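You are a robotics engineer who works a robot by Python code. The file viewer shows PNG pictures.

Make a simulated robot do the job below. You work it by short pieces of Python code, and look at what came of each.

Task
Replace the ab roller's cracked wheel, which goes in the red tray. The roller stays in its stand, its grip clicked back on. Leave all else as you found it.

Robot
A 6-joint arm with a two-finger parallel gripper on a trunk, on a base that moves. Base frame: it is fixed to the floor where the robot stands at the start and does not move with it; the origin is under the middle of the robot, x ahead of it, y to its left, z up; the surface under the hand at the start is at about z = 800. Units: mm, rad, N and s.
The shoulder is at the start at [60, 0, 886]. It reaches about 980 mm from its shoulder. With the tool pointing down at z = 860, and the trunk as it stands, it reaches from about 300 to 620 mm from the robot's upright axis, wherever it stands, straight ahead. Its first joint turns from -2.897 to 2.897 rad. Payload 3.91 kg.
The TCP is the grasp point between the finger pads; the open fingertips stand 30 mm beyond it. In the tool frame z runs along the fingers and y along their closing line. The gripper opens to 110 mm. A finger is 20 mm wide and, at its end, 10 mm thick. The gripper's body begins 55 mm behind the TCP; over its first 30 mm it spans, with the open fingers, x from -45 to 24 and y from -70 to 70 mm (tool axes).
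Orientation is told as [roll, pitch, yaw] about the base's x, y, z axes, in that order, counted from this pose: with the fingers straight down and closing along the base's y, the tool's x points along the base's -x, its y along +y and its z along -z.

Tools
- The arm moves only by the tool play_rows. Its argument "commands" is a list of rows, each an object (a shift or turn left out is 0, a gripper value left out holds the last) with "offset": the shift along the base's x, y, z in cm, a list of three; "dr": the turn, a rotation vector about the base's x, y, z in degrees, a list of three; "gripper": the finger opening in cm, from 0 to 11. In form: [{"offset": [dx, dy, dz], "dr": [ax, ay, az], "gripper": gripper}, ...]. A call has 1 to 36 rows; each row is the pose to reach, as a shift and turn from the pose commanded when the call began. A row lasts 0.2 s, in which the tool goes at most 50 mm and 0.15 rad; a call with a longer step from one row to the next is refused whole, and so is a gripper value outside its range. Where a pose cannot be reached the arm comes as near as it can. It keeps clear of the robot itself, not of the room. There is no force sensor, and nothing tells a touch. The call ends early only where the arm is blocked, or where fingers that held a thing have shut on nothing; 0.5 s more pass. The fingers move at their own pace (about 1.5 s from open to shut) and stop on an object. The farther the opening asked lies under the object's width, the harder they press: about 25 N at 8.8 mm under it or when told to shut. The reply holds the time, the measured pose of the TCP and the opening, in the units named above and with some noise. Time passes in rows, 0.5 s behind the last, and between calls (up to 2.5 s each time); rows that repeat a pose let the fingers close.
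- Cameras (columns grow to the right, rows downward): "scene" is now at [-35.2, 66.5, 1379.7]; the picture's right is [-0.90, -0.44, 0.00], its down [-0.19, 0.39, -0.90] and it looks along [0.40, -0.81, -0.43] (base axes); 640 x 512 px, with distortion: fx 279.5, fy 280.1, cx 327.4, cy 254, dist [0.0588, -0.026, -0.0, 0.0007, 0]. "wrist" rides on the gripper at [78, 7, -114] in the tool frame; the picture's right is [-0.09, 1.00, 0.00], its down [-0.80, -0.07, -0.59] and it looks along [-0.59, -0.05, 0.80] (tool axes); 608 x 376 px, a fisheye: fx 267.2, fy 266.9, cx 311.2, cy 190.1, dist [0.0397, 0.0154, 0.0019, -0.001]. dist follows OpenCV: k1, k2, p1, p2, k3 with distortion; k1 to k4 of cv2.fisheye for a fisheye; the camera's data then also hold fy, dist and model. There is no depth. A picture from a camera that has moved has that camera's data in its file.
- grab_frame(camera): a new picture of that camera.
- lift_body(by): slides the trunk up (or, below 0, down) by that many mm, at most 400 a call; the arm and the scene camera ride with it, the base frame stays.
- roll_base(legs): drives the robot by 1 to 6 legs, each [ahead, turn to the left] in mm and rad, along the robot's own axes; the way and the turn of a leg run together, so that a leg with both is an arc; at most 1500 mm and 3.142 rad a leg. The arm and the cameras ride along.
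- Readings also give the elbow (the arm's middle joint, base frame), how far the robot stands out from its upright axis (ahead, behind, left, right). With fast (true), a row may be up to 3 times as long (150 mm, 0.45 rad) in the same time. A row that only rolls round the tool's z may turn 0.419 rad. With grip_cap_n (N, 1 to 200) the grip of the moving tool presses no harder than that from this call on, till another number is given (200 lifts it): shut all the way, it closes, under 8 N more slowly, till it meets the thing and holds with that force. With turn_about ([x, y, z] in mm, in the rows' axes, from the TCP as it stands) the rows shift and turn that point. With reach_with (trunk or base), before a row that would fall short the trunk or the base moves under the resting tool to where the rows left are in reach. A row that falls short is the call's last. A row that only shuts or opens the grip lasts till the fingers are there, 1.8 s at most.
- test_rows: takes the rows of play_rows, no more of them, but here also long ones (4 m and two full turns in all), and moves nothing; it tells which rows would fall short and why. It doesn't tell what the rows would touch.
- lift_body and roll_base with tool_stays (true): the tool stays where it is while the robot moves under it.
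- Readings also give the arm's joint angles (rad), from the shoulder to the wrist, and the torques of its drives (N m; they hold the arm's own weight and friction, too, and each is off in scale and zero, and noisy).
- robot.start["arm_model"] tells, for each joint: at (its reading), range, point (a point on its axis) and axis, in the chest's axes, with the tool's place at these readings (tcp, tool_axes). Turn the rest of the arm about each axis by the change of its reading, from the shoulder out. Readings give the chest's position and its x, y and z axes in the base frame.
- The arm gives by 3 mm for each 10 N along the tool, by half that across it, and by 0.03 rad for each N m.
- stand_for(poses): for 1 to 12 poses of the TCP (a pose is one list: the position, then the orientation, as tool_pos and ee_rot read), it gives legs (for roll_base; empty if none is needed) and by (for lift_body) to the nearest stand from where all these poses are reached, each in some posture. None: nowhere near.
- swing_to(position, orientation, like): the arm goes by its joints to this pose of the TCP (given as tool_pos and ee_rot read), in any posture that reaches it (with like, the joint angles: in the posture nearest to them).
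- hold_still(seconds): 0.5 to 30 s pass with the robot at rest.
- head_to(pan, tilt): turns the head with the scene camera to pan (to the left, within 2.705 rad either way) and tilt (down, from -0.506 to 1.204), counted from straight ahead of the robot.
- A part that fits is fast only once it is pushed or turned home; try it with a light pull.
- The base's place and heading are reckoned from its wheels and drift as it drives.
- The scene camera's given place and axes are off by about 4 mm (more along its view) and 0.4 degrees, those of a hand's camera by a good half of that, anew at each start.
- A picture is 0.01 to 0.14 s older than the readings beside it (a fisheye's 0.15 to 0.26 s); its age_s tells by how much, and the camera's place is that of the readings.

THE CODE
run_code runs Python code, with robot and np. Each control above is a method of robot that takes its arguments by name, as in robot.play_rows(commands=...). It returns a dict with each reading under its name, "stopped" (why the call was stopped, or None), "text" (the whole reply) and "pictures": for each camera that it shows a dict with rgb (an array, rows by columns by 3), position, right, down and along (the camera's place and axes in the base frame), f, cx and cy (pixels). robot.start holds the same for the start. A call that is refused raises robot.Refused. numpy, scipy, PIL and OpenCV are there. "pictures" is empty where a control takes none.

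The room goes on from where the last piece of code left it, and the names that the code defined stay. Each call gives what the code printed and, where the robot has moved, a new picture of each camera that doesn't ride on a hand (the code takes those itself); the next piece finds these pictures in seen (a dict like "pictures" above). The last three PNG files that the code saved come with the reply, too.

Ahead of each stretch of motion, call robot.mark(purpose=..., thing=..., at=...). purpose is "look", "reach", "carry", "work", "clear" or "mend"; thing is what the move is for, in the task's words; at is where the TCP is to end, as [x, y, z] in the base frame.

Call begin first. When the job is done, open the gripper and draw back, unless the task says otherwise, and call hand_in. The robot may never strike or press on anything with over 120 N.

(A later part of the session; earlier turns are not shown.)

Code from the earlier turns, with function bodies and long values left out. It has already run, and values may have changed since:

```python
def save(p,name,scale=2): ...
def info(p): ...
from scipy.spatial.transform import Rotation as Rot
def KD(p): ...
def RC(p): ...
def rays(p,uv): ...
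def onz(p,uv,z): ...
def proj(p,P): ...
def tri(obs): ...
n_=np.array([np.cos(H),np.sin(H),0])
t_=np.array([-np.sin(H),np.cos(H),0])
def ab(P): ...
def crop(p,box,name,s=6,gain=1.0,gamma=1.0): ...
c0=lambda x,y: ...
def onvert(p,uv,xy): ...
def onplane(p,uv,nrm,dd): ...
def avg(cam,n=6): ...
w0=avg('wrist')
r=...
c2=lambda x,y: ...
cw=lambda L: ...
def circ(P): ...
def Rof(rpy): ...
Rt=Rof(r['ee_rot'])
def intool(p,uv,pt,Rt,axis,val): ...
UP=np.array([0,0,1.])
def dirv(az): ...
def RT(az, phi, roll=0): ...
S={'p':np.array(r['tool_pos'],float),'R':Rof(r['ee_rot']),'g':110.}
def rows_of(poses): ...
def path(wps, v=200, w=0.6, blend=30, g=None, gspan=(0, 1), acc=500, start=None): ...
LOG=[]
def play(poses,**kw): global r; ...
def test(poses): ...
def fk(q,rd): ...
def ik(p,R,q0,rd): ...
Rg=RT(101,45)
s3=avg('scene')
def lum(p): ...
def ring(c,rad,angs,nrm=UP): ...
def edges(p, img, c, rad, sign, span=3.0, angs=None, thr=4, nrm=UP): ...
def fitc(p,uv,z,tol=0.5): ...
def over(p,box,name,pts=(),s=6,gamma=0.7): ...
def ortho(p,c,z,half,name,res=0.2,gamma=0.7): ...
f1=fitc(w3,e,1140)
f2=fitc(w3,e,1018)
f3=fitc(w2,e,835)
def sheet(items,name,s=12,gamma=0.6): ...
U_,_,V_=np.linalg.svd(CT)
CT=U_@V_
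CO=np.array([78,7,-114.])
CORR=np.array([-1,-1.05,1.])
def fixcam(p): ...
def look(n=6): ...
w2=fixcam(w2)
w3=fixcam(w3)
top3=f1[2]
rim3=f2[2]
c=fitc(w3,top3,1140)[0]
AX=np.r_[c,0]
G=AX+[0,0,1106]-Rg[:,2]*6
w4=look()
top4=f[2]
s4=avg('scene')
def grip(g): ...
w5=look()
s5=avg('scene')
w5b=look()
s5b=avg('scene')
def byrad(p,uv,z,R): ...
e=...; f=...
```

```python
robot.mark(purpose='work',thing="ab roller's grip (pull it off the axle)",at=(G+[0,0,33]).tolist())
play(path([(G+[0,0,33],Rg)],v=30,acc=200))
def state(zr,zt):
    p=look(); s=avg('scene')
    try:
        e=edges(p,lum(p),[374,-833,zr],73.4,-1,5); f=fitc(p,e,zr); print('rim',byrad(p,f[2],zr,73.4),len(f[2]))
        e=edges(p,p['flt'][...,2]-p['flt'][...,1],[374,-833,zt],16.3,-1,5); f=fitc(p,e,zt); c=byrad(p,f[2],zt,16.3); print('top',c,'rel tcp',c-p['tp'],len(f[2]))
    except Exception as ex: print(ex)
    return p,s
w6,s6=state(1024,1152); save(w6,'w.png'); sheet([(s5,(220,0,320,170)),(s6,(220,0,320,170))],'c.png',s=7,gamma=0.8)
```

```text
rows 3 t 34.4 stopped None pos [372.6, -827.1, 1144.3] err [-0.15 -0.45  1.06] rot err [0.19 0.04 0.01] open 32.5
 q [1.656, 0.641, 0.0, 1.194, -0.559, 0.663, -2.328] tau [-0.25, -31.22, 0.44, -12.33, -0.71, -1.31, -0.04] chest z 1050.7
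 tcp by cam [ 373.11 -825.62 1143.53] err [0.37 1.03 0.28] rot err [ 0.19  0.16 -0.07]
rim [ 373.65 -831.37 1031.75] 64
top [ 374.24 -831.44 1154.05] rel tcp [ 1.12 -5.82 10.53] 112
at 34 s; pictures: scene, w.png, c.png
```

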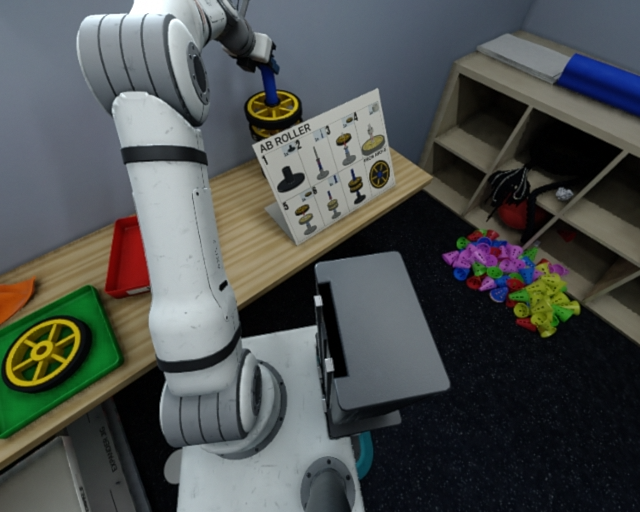

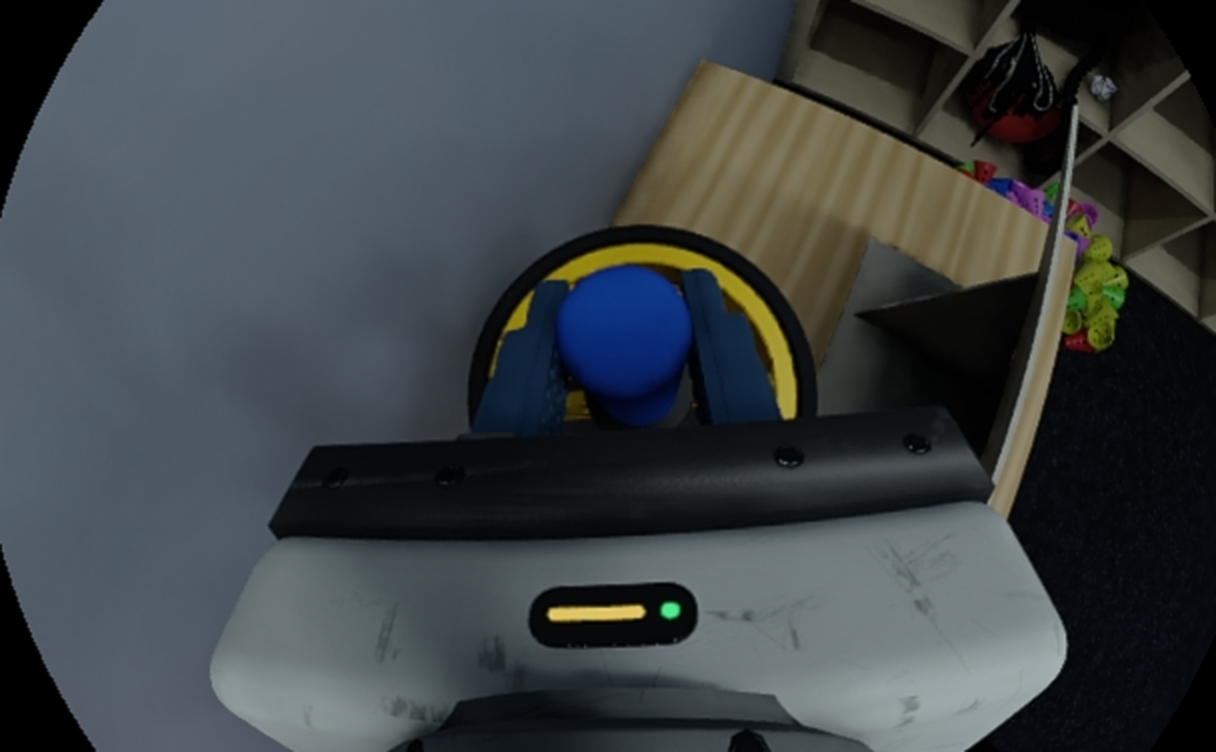

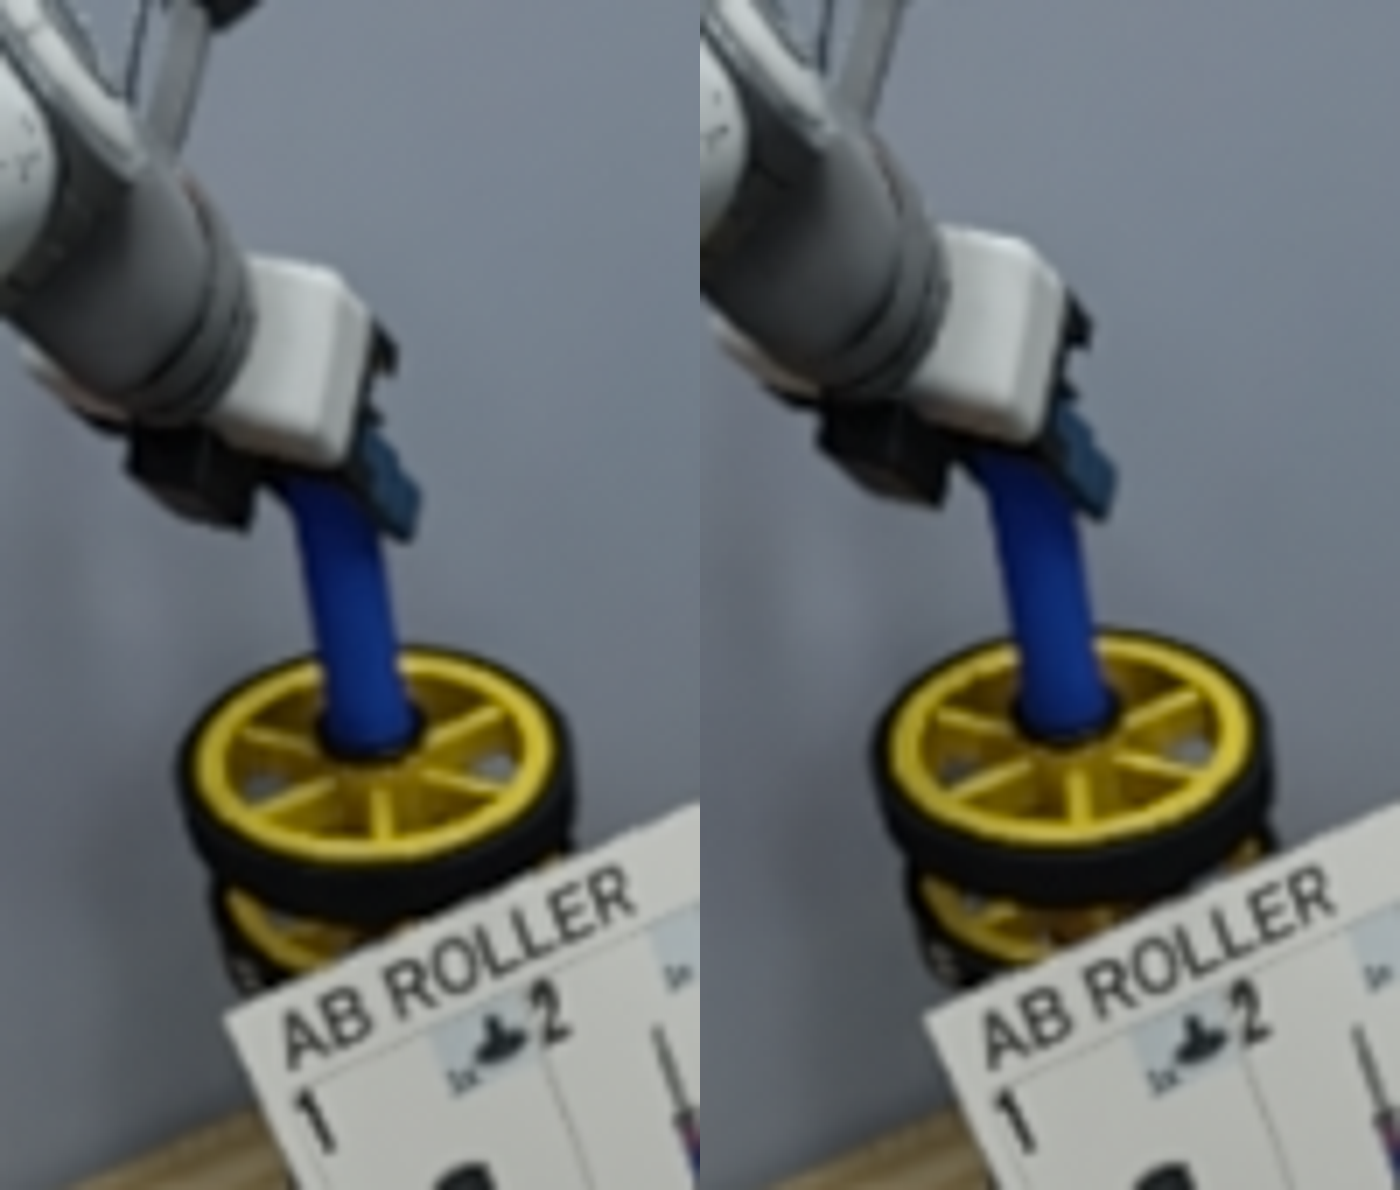

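```python
robot.mark(purpose='mend',thing="ab roller (seat it in its stand again)",at=(G+[0,0,15]).tolist())
play(path([(G+[0,0,15],Rg)],v=25,acc=100))
w7,s7=state(1015,1137); save(w7,'w.png'); sheet([(s4,(220,0,320,170)),(s7,(220,0,320,170))],'c.png',s=7,gamma=0.8)
def sceneh(p,z):
    e=edges(p,lum(p),[369.4,-828.4,z],74.4,-1,2); f=fitc(p,e,z,1.2); uv=proj(p,np.r_[f[0],z]); return onvert(p,uv,(369.4,-828.4))[0]
for p,z in [(s3,1018),(s4,1018),(s5,1027),(s6,1035),(s7,1018)]: print(sceneh(p,z))
```

```text
rows 5 t 35.6 stopped None pos [371.5, -826.8, 1126.8] err [-1.25 -0.15  1.56] rot err [ 0.21 -0.04  0.09] open 32.5
 q [1.656, 0.649, 0.0, 1.223, -0.586, 0.63, -2.295] tau [-0.28, -28.88, 0.46, -10.39, -0.48, -0.96, -0.08] chest z 1050.8
 tcp by cam [ 372.88 -827.04 1127.26] err [ 0.13 -0.38  2.02] rot err [ 0.14  0.09 -0.06]
rim [ 373.58 -832.87 1015.5 ] 63
top [ 373.95 -832.79 1137.99] rel tcp [ 1.07 -5.75 10.73] 117
[ 369.3  -828.5  1018.18]
[ 369.42 -828.38 1017.92]
[ 369.04 -828.75 1026.36]
[ 369.57 -828.24 1033.77]
[ 369.39 -828.41 1017.71]
at 36 s; pictures: scene, w.png, c.png
```

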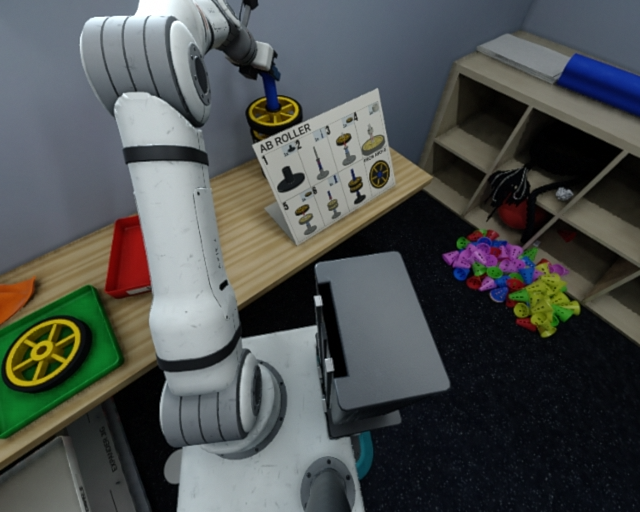

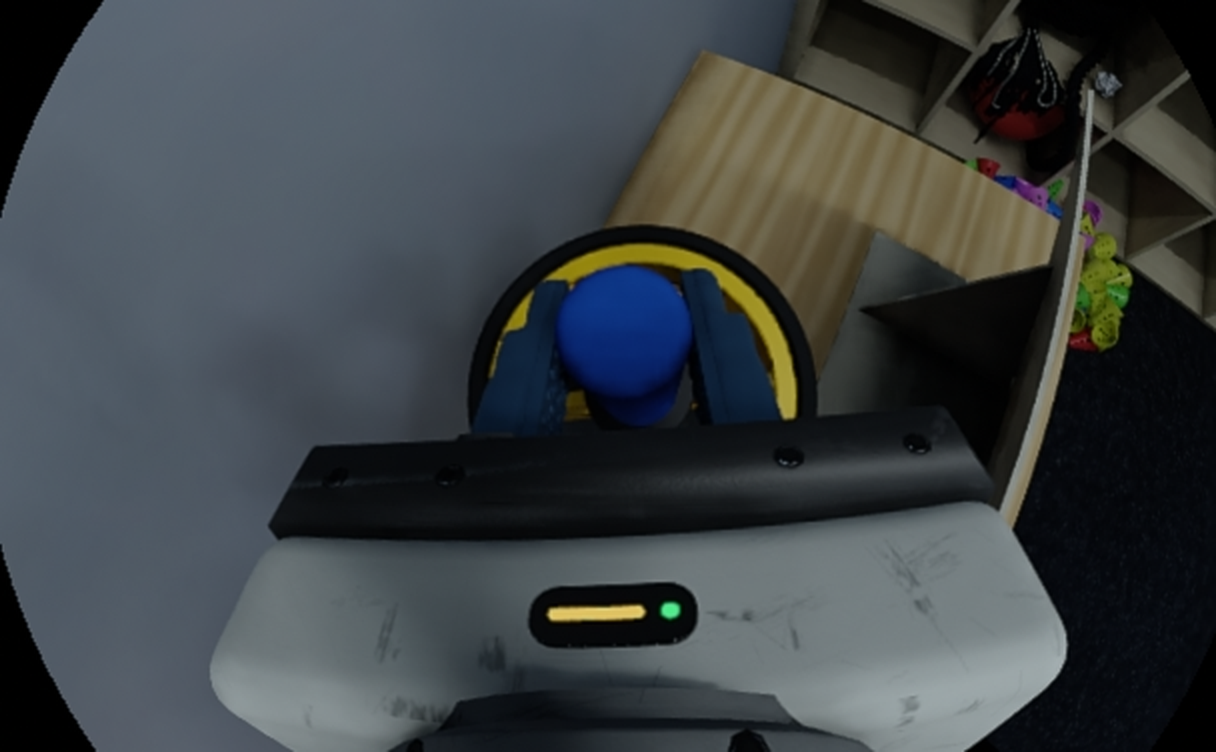

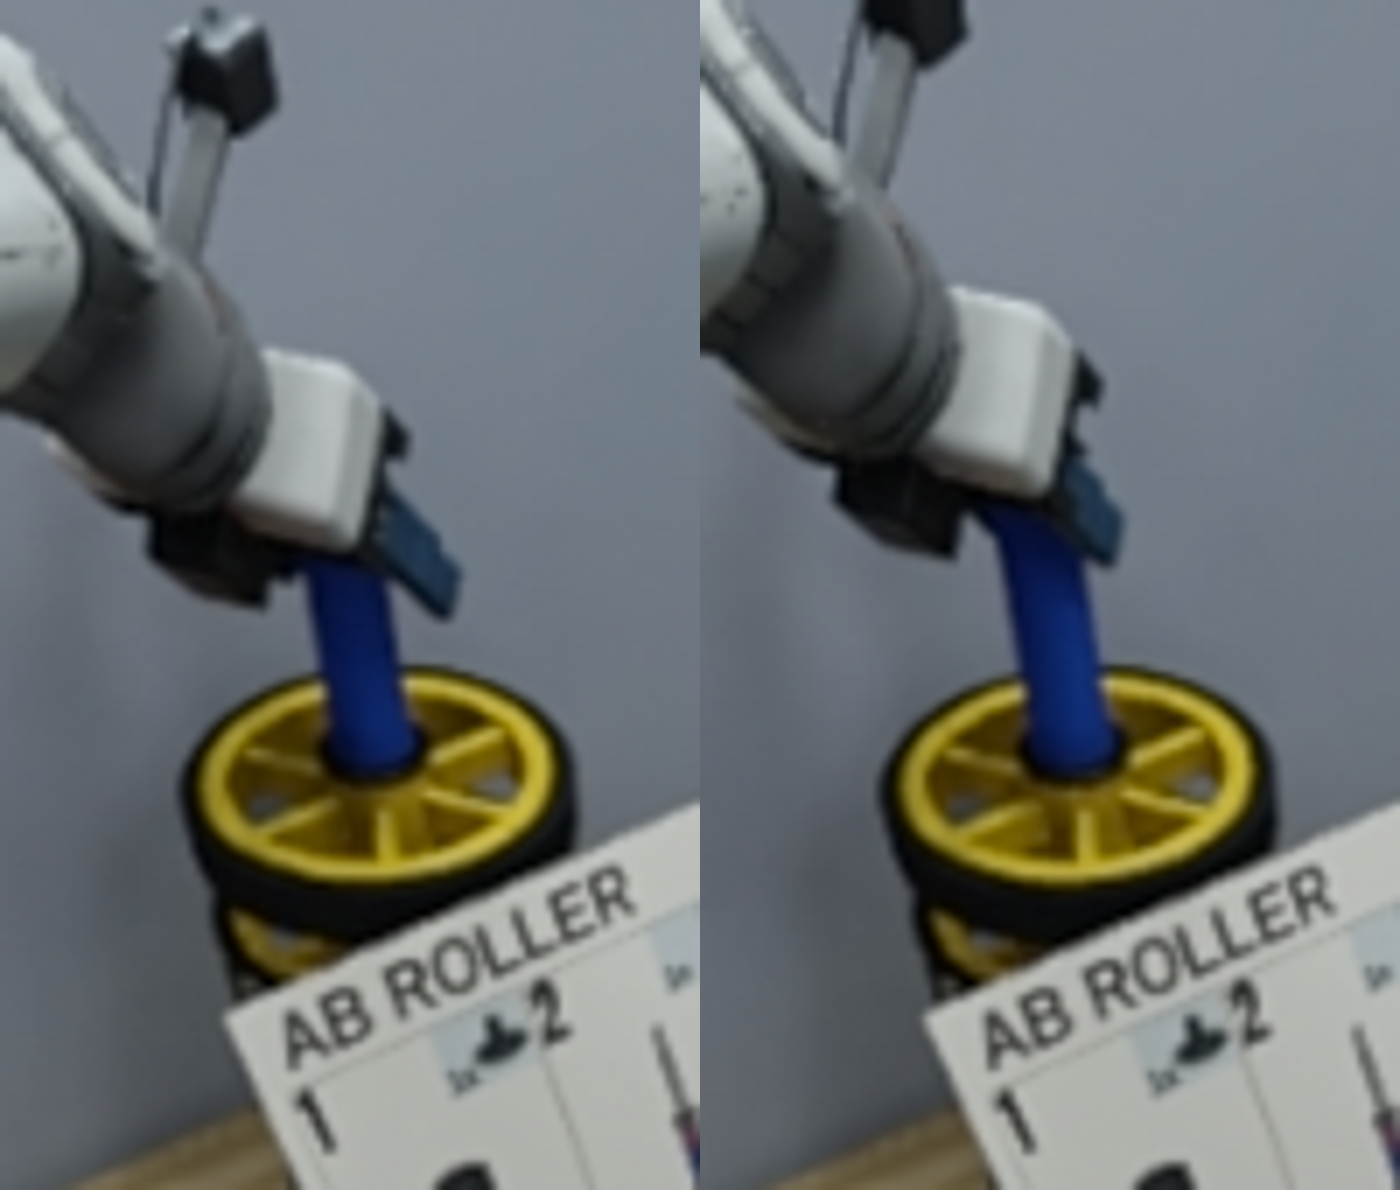

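```python
robot.mark(purpose='mend',thing="ab roller (press it home in its stand)",at=(G+[0,0,10.5]).tolist())
play(path([(G+[0,0,10.5],Rg)],v=15,acc=100))
w8,s8=state(1015,1137); print(sceneh(s8,1018))
crop(s8,(305,160,365,230),'c.png',16,gamma=1.0)
```

```text
rows 3 t 36.4 stopped None pos [371.8, -826.5, 1126.5] err [-0.95  0.15  5.76] rot err [ 0.   -0.21  0.04] open 32.5
 q [1.656, 0.646, 0.0, 1.234, -0.593, 0.621, -2.285] tau [-0.3, -20.63, 0.35, -6.9, 0.01, 0.02, -0.05] chest z 1050.9
 tcp by cam [ 372.57 -825.45 1127.83] err [-0.17  1.2   7.08] rot err [-0.13 -0.18  0.04]
rim [ 373.92 -831.8  1016.41] 63
top [ 373.61 -831.17 1138.59] rel tcp [ 1.03 -5.72 10.76] 114
[ 369.48 -828.32 1017.18]
at 36 s; pictures: scene, c.png
```

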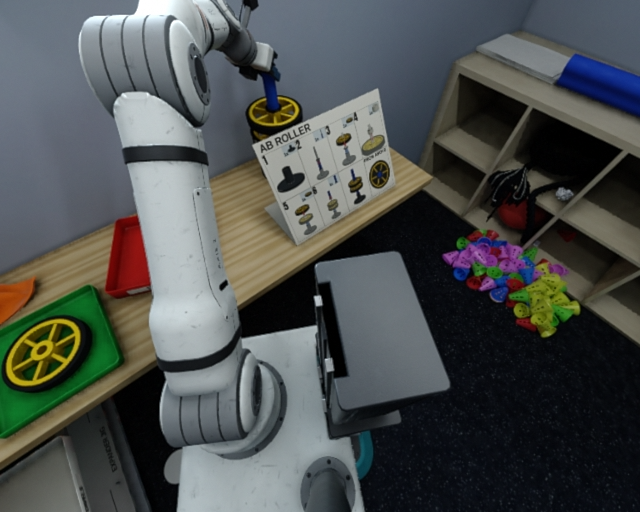

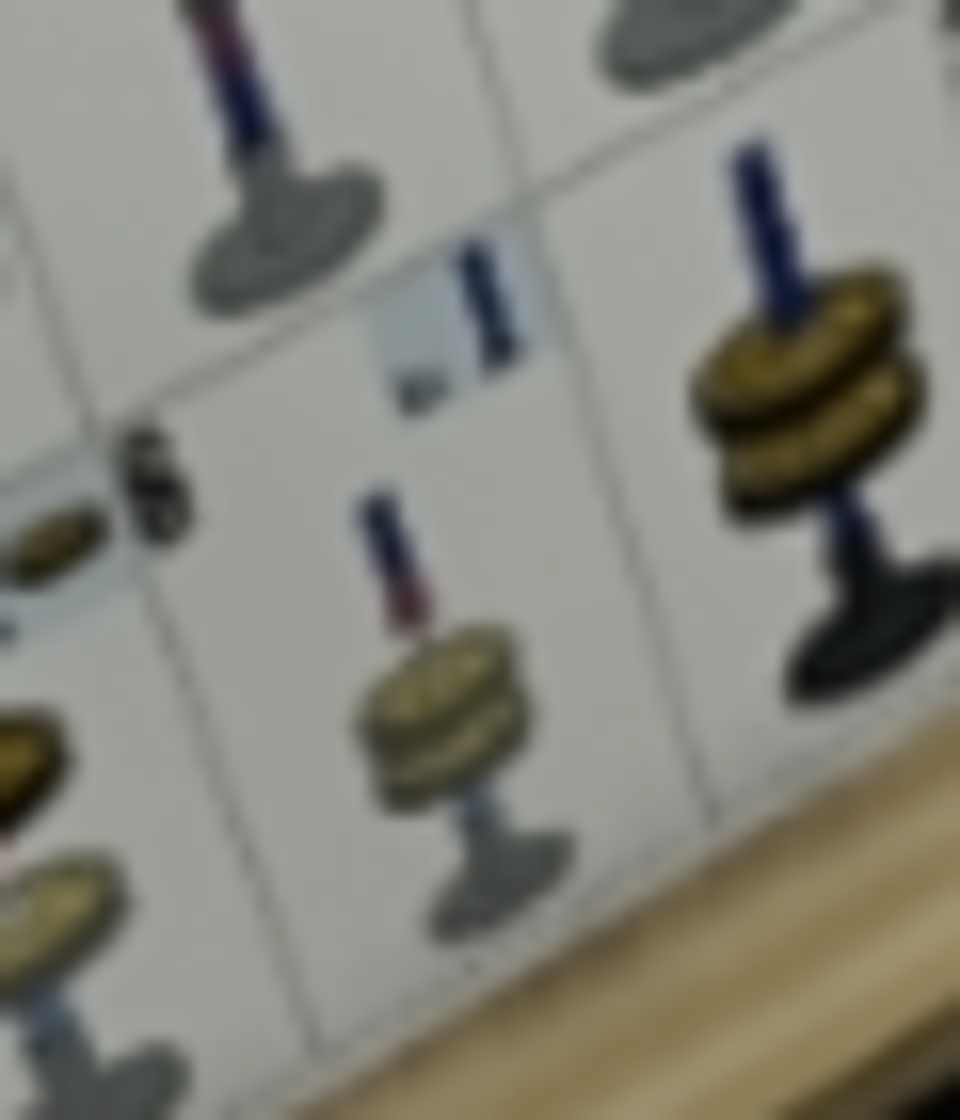

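```python
robot.mark(purpose='work',thing="ab roller's grip (press the roller home, then pull the grip)",at=(G+[0,0,23]).tolist())
a=path([(G+[0,0,5],Rg)],v=15,acc=100); a+=[a[-1]]
play(a+path([(G+[0,0,23],Rg)],v=15,acc=100,start=a[-1][:2]))
w9,s9=state(1018,1140); print(sceneh(s9,1020))
sheet([(s4,(220,0,320,170)),(s9,(220,0,320,170))],'c.png',s=7,gamma=0.8)
```

```text
rows 11 t 39.0 stopped None pos [371.4, -827.8, 1132.3] err [-1.35 -1.15 -0.94] rot err [0.35 0.11 0.03] open 32.5
 q [1.658, 0.646, 0.0, 1.21, -0.572, 0.646, -2.313] tau [-0.3, -31.28, 0.32, -12.38, -0.82, -1.41, 0.06] chest z 1050.7
 tcp by cam [ 372.9  -828.09 1134.08] err [ 0.15 -1.43  0.84] rot err [ 0.12  0.04 -0.06]
rim [ 373.75 -833.76 1022.66] 61
top [ 373.99 -833.84 1144.63] rel tcp [ 1.09 -5.75 10.56] 110
[ 369.09 -828.7  1024.13]
at 39 s; pictures: scene, c.png
```

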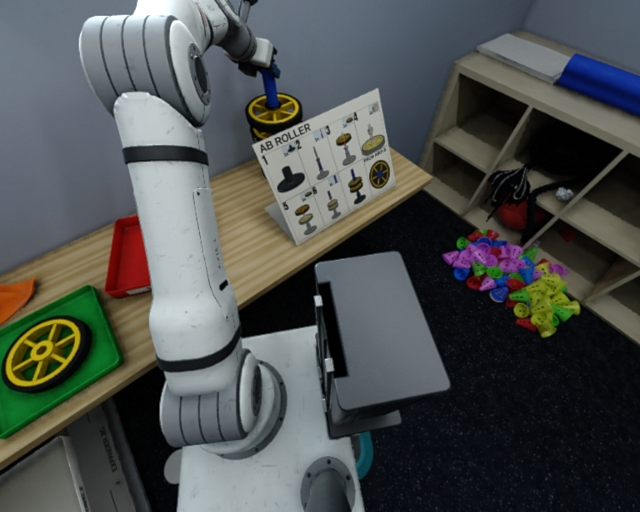

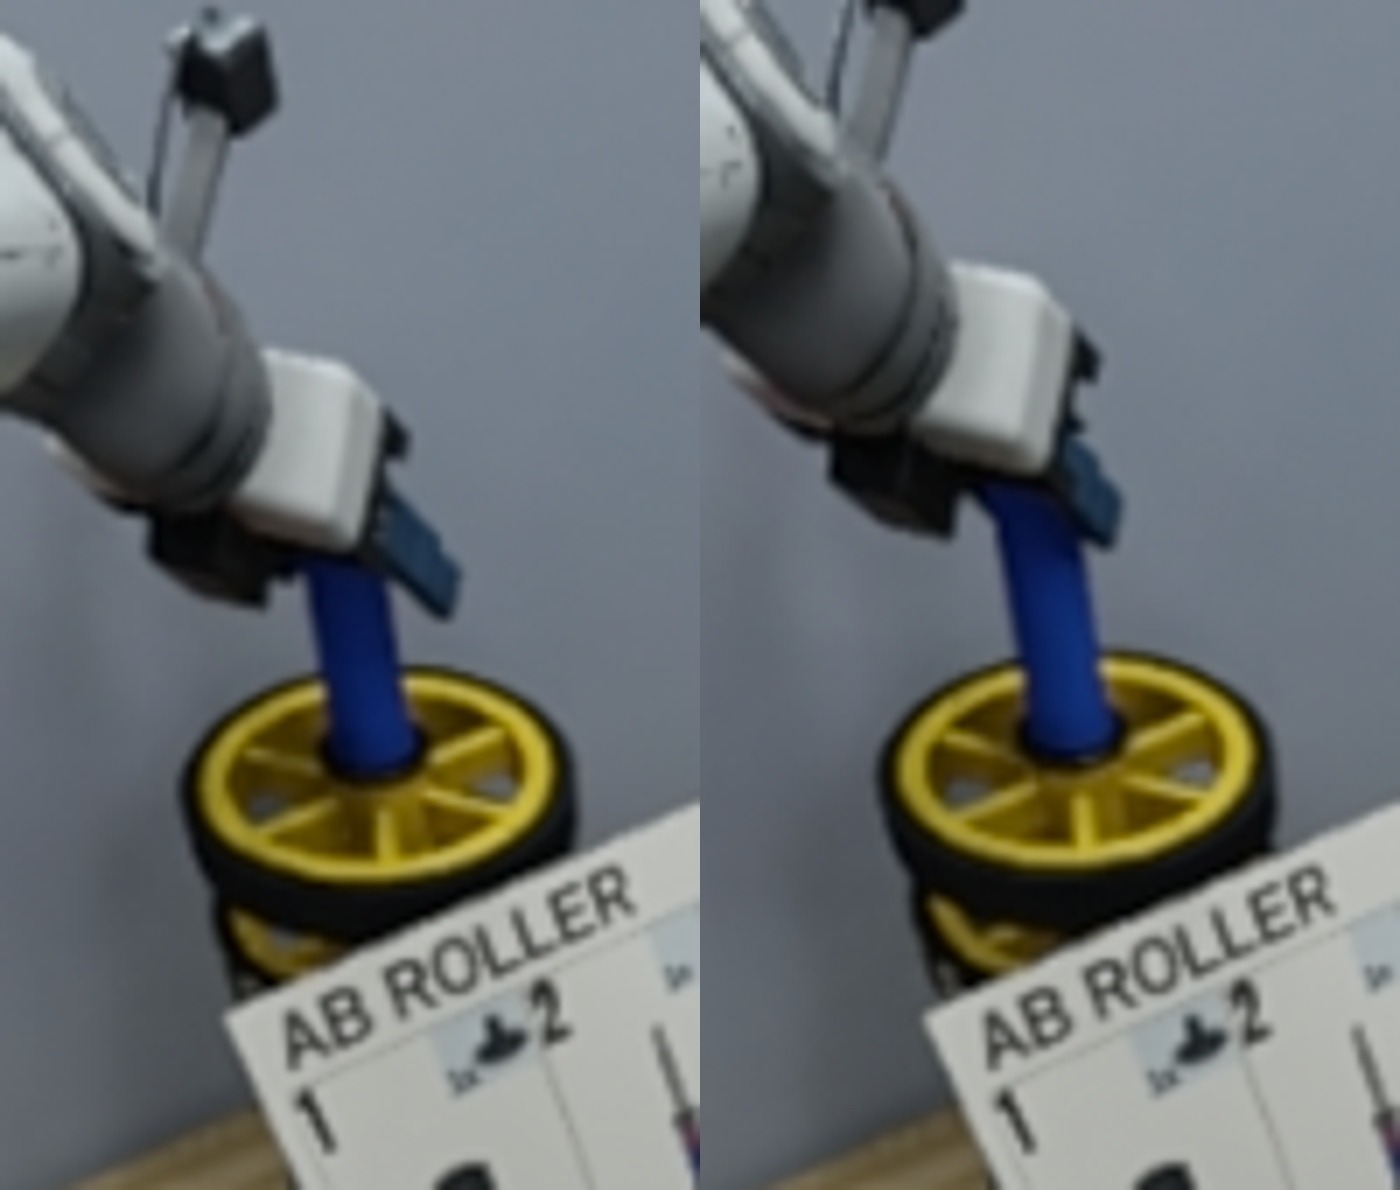

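```python
AX=np.array([373.7,-832.6,0.])
PIV=AX+[0,0,845]
def cant(deg,dz,az=195):
    Rr=Rot.from_rotvec(np.cross(UP,dirv(az))*np.radians(deg)).as_matrix()
    return PIV+Rr@(G+[0,0,dz]-PIV),Rr@Rg
# gravity model of the arm from the empty-hand readings, to tell the load at the tool
def Jv(rd):
    p,R,pts,ax=fk(rd['joint angles'],rd); return np.cross(ax,p-pts),p,R,pts,ax
def greg(rd):
    J,p,R,pts,ax=Jv(rd); A=np.zeros((7,3))
    for k,(c,last) in enumerate([(pts[3],2),(pts[5],4),(p,7)]):
        for j in range(last): A[j,k]=np.cross(ax[j],c-pts[j])[2]/1000
    return A
emp=[robot.start,LOG[0][2],LOG[1][2]]; idx=[1,3,4,5]
GM=np.linalg.lstsq(np.vstack([greg(e)[idx] for e in emp]),np.hstack([np.array(e['joint torques'])[idx] for e in emp]),rcond=None)[0]
BIAS=np.mean([np.array(e['joint torques'])-greg(e)@GM for e in emp[1:]],0); BIAS[0]=-0.28
def force(rd):
    J=Jv(rd)[0]/1000; t=np.array(rd['joint torques'])-greg(rd)@GM-BIAS; i=[0,1,3,4,5]; W=np.array([1,1,1,2,2.])
    return np.linalg.lstsq(J[i]*W[:,None],t[i]*W,rcond=None)[0]
for l in LOG: print(force(l[2]))
p,R=cant(2,17.5)
robot.mark(purpose='work',thing="ab roller's grip (cant the roller so that its stand holds it)",at=p.tolist())
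play(path([(p,R)],v=15,acc=100)); print('F',force(r))
w10=look(); s10=avg('scene'); save(w10,'w.png')
sheet([(s4,(220,20,320,190)),(s10,(220,20,320,190))],'c.png',s=7,gamma=0.8)
```

```text
[0.24 0.7  0.1 ]
[-0.07 -0.46 -0.11]
[-0.04 -0.33  7.13]
[-0.29  0.49  7.39]
[-0.47  0.87  4.1 ]
[ 0.76 -1.4  -5.85]
[ 0.11 -0.1   7.45]
rows 5 t 40.2 stopped None pos [363.7, -829.9, 1128.3] err [ 0.48 -0.69  0.71] rot err [ 0.08 -0.02  0.03] open 32.5
 q [1.677, 0.63, 0.0, 1.253, -0.546, 0.592, -2.314] tau [0.57, -30.72, 0.55, -11.69, -0.7, -1.15, -0.17] chest z 1050.7
F [-1.61  0.58  6.95]
 tcp by cam [ 364.82 -828.79 1129.18] err [1.6  0.42 1.59] rot err [0.05 0.   0.06]
at 40 s; pictures: scene, w.png, c.png
```

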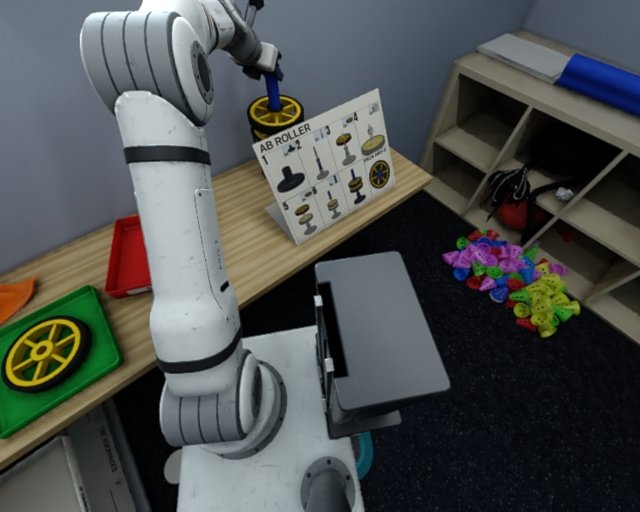

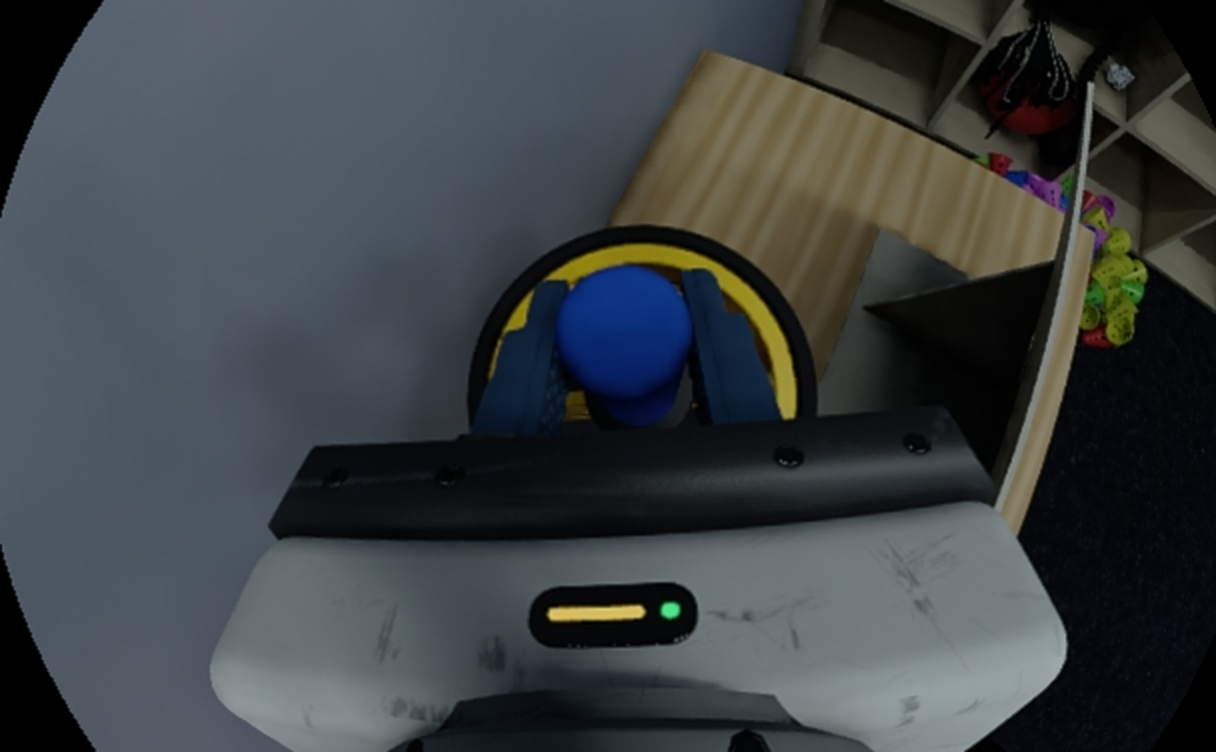

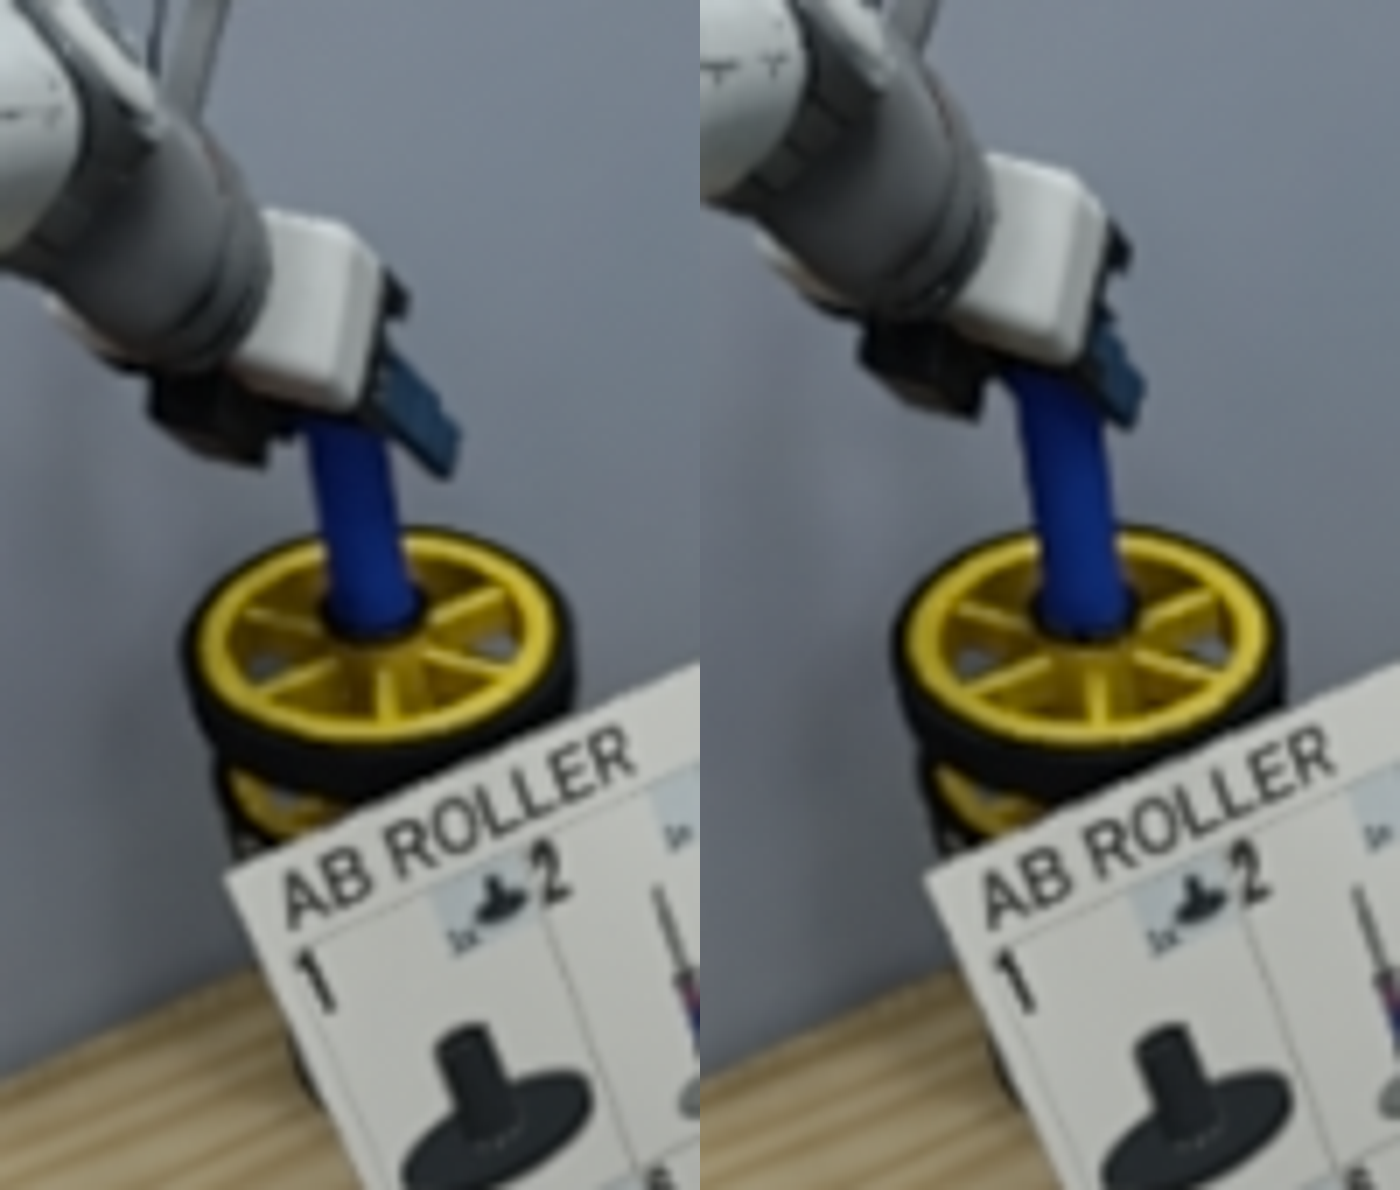

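```python
p,R=cant(2.7,30)
robot.mark(purpose='work',thing="ab roller's grip (pull it off the axle)",at=p.tolist())
a=[(*cant(2.7,17.5),None)]
play(a+path([(p,R)],v=40,acc=400,start=a[-1][:2])); print('F',force(r))
w11=look(); s11=avg('scene'); save(w11,'w.png')
sheet([(s10,(220,20,320,190)),(s11,(220,20,320,190))],'c.png',s=7,gamma=0.8)
```

```text
rows 4 t 41.4 stopped None pos [358.9, -829.6, 1142.8] err [-0.41  0.65  2.86] rot err [-0.08 -0.62  0.25] open 32.5
 q [1.688, 0.614, 0.0, 1.243, -0.499, 0.597, -2.354] tau [2.7, -26.26, 0.67, -8.94, -0.77, 0.23, -0.26] chest z 1050.8
F [-5.43  0.96  1.38]
 tcp by cam [ 361.29 -829.54 1143.05] err [1.97 0.72 3.1 ] rot err [-0.11 -0.53  0.1 ]
at 41 s; pictures: scene, w.png, c.png
```

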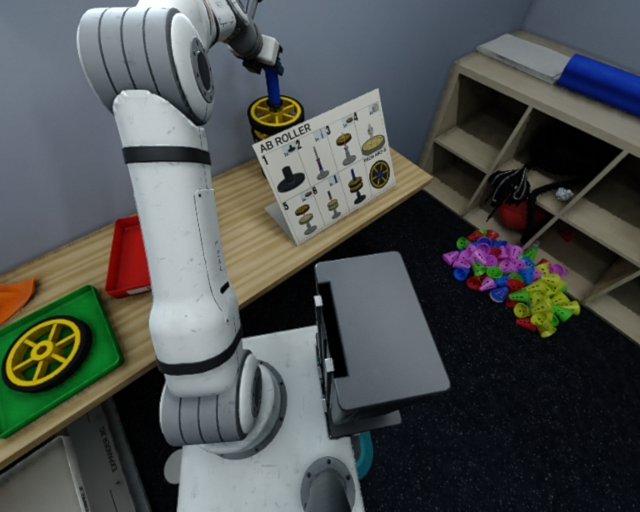

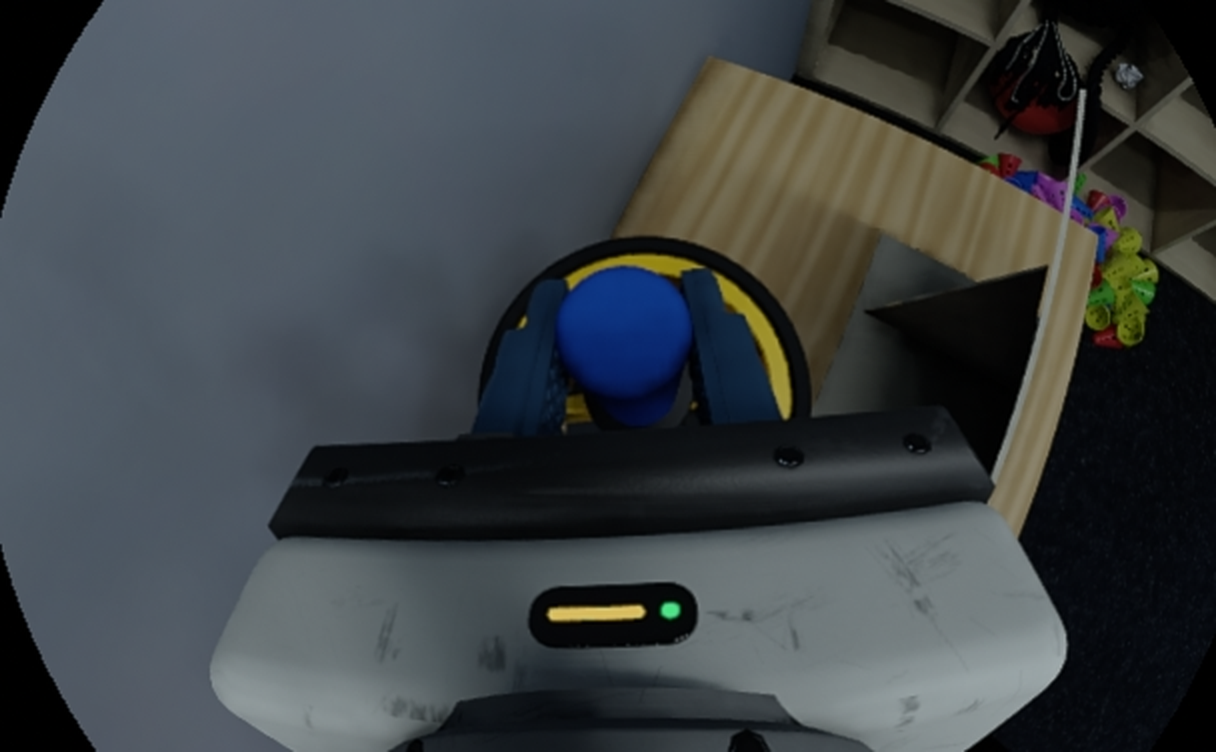

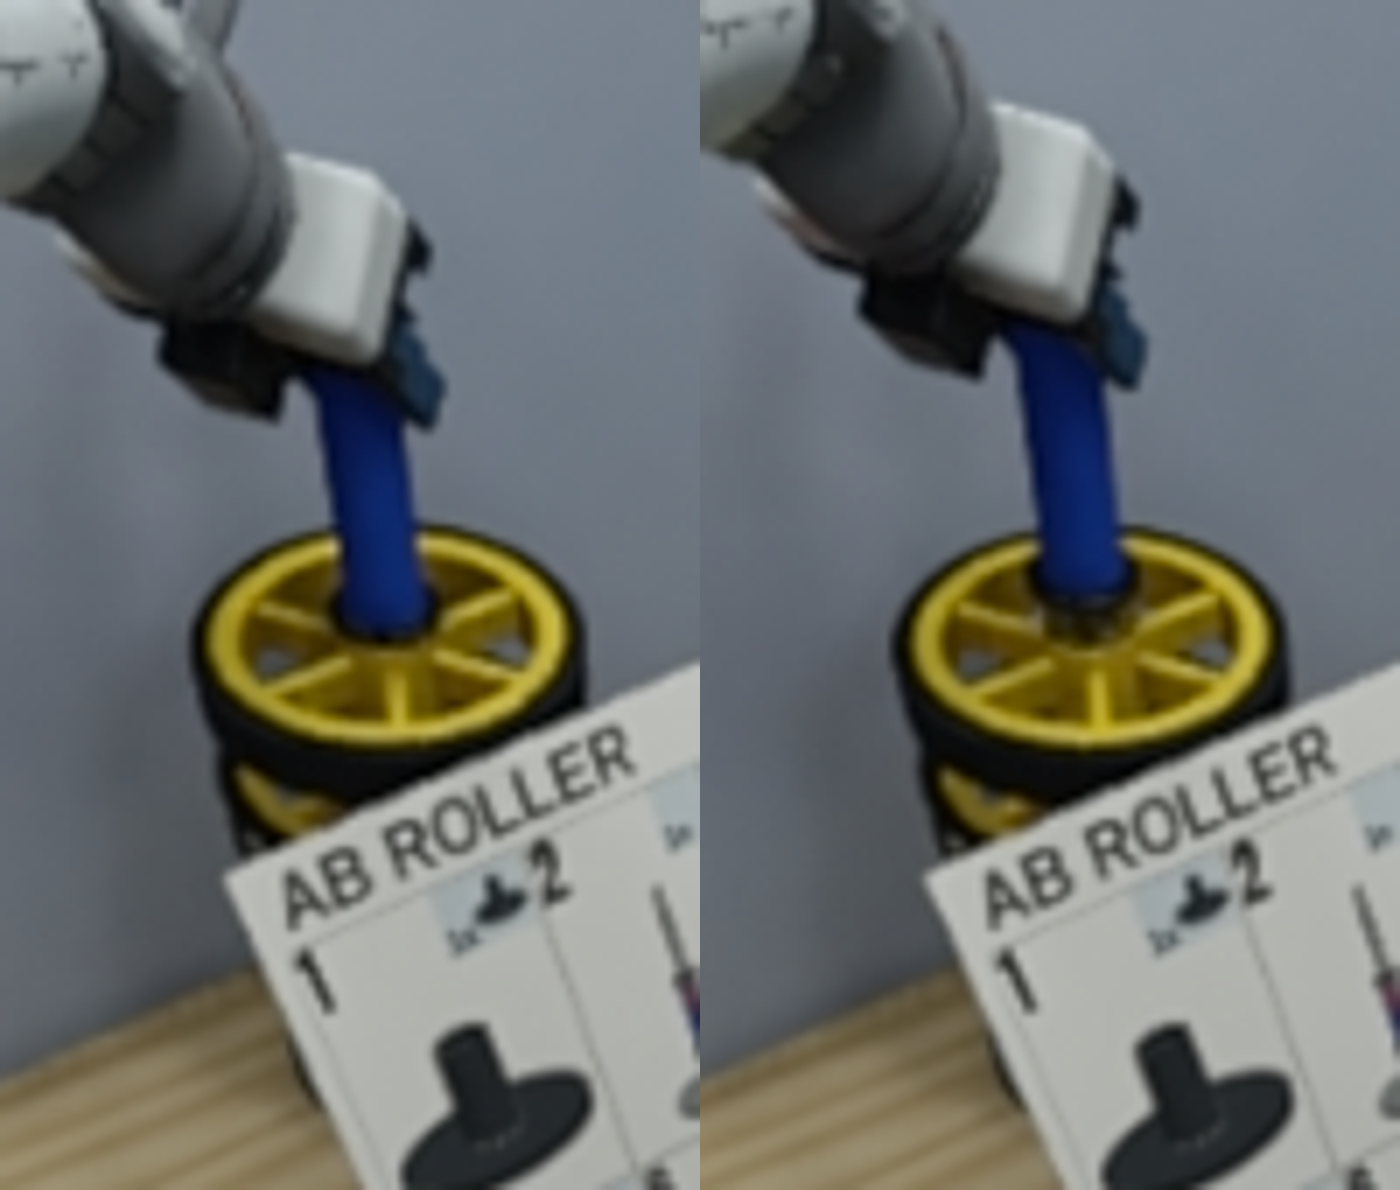

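```python
Rg2=RT(71,45)
GP=n_*360+t_*-390+[0,0,906]
a=path([cant(1.35,33),cant(0,36)],v=30,acc=150,blend=3)
b=path([(G+[0,0,158],Rg,90),(n_*500+t_*-480+[0,0,1250],RT(85,45)),(GP+[0,0,230],Rg2),(GP+[0,0,12],Rg2)],v=220,blend=20,start=a[-1][:2])
print(len(a),len(b)); t=test((a+b)[:36])
q=np.array(r['joint angles'])
for p,R,g in b:
    q,e=ik(p,R,q,r); print(ab(p),q, 'grip foot to card corner',np.linalg.norm(np.linspace(p-[0,0,106],p,10)-[266,-627,1066],axis=1).min().round())
print('back edge',ab(onz(w3,np.array([(692,45),(625,160)])/2,800)))
```

```text
4 23
27 every row is in reach
[[ 610. -671. 1156.]] [ 1.66  0.63  0.    1.17 -0.55  0.68 -2.35] grip foot to card corner 226.0
[[ 610. -671. 1174.]] [ 1.66  0.63  0.    1.14 -0.52  0.72 -2.38] grip foot to card corner 226.0
[[ 610. -671. 1192.]] [ 1.66  0.62  0.    1.09 -0.5   0.76 -2.41] grip foot to card corner 227.0
[[ 610. -671. 1210.]] [ 1.66  0.62  0.    1.05 -0.47  0.8  -2.45] grip foot to card corner 230.0
[[ 610. -671. 1228.]] [ 1.66  0.62  0.    1.   -0.45  0.85 -2.48] grip foot to card corner 233.0
[[ 610. -671. 1245.]] [ 1.66  0.63  0.    0.94 -0.43  0.89 -2.5 ] grip foot to card corner 238.0
[[ 608. -667. 1262.]] [ 1.65  0.62  0.    0.91 -0.43  0.94 -2.51] grip foot to card corner 240.0
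[[ 595. -645. 1266.]] [ 1.63  0.55  0.    1.02 -0.48  0.93 -2.43] grip foot to card corner 219.0
[[ 574. -608. 1262.]] [ 1.58  0.45  0.    1.19 -0.57  0.92 -2.27] grip foot to card corner 182.0
[[ 552. -570. 1259.]] [ 1.53  0.36  0.    1.34 -0.65  0.93 -2.12] grip foot to card corner 148.0
[[ 530. -533. 1255.]] [ 1.47  0.28  0.    1.46 -0.72  0.97 -1.98] grip foot to card corner 119.0
[[ 509. -495. 1251.]] [ 1.4   0.21  0.    1.56 -0.77  1.02 -1.85] grip foot to card corner 102.0
[[ 481. -468. 1234.]] [ 1.36  0.15  0.    1.69 -0.81  1.05 -1.72] grip foot to card corner 85.0
[[ 450. -448. 1209.]] [ 1.33  0.09  0.    1.83 -0.85  1.05 -1.59] grip foot to card corner 76.0
[[ 420. -429. 1185.]] [ 1.29  0.05  0.    1.95 -0.88  1.06 -1.46] grip foot to card corner 91.0
[[ 390. -409. 1160.]] [ 1.26  0.01  0.    2.07 -0.9   1.08 -1.33] grip foot to card corner 120.0
[[ 363. -392. 1131.]] [ 1.22 -0.02  0.    2.18 -0.92  1.08 -1.2 ] grip foot to card corner 149.0
[[ 360. -390. 1088.]] [ 1.21  0.04  0.    2.25 -0.98  1.01 -1.08] grip foot to card corner 151.0
[[ 360. -390. 1044.]] [ 1.21  0.12  0.    2.3  -1.05  0.94 -0.94] grip foot to card corner 153.0
[[ 360. -390. 1001.]] [ 1.21  0.21  0.    2.34 -1.15  0.88 -0.79] grip foot to card corner 165.0
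[[ 360. -390.  957.]] [ 1.21  0.32  0.    2.37 -1.25  0.83 -0.63] grip foot to card corner 186.0
[[ 360. -390.  928.]] [ 1.21  0.4   0.    2.38 -1.33  0.81 -0.51] grip foot to card corner 205.0
[[ 360. -390.  918.]] [ 1.21  0.42  0.    2.38 -1.36  0.8  -0.47] grip foot to card corner 212.0
back edge [[  724. -1064.   800.]
 [  725.  -873.   800.]]
at 41 s; pictures: scene
```

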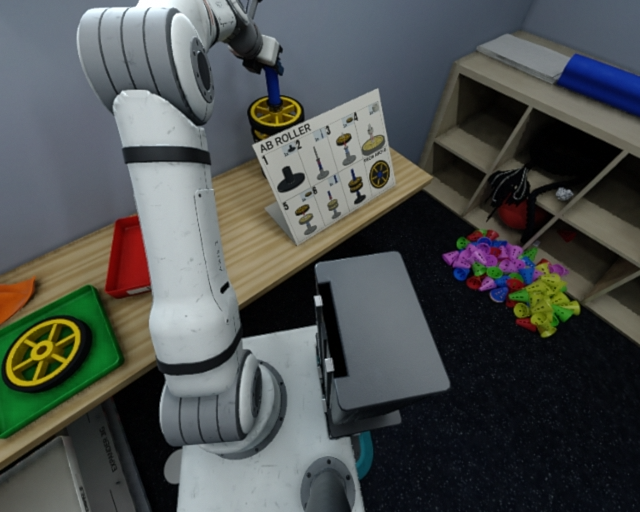

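```python
b=path([(G+[0,0,154],Rg,90),(n_*510+t_*-470+[0,0,1245],RT(85,45)),(GP+[0,0,220],Rg2),(GP+[0,0,12],Rg2)],v=220,blend=20,start=a[-1][:2])
robot.mark(purpose='carry',thing="ab roller's grip (off the axle, to the table for now)",at=GP.tolist())
play(a+b); print('F',force(r))
w12=look(); s12=avg('scene'); save(w12,'w.png')
crop(s12,(170,50,330,290),'c.png',5,gamma=0.8)
```

```text
rows 27 t 47.5 stopped None pos [221.6, -481.8, 919.5] err [-0.34  0.32  1.5 ] rot err [0.22 0.22 0.28] open 32.5
 q [1.218, 0.422, 0.0, 2.379, -1.356, 0.799, -0.489] tau [-0.35, -15.24, 0.48, -4.17, -0.3, 0.78, 0.03] chest z 1049.4
F [ 0.32 -1.6  -0.81]
 tcp by cam [ 221.65 -482.28  919.17] err [-0.29 -0.16  1.17] rot err [0.16 0.19 0.16]
at 48 s; pictures: scene, w.png, c.png
```

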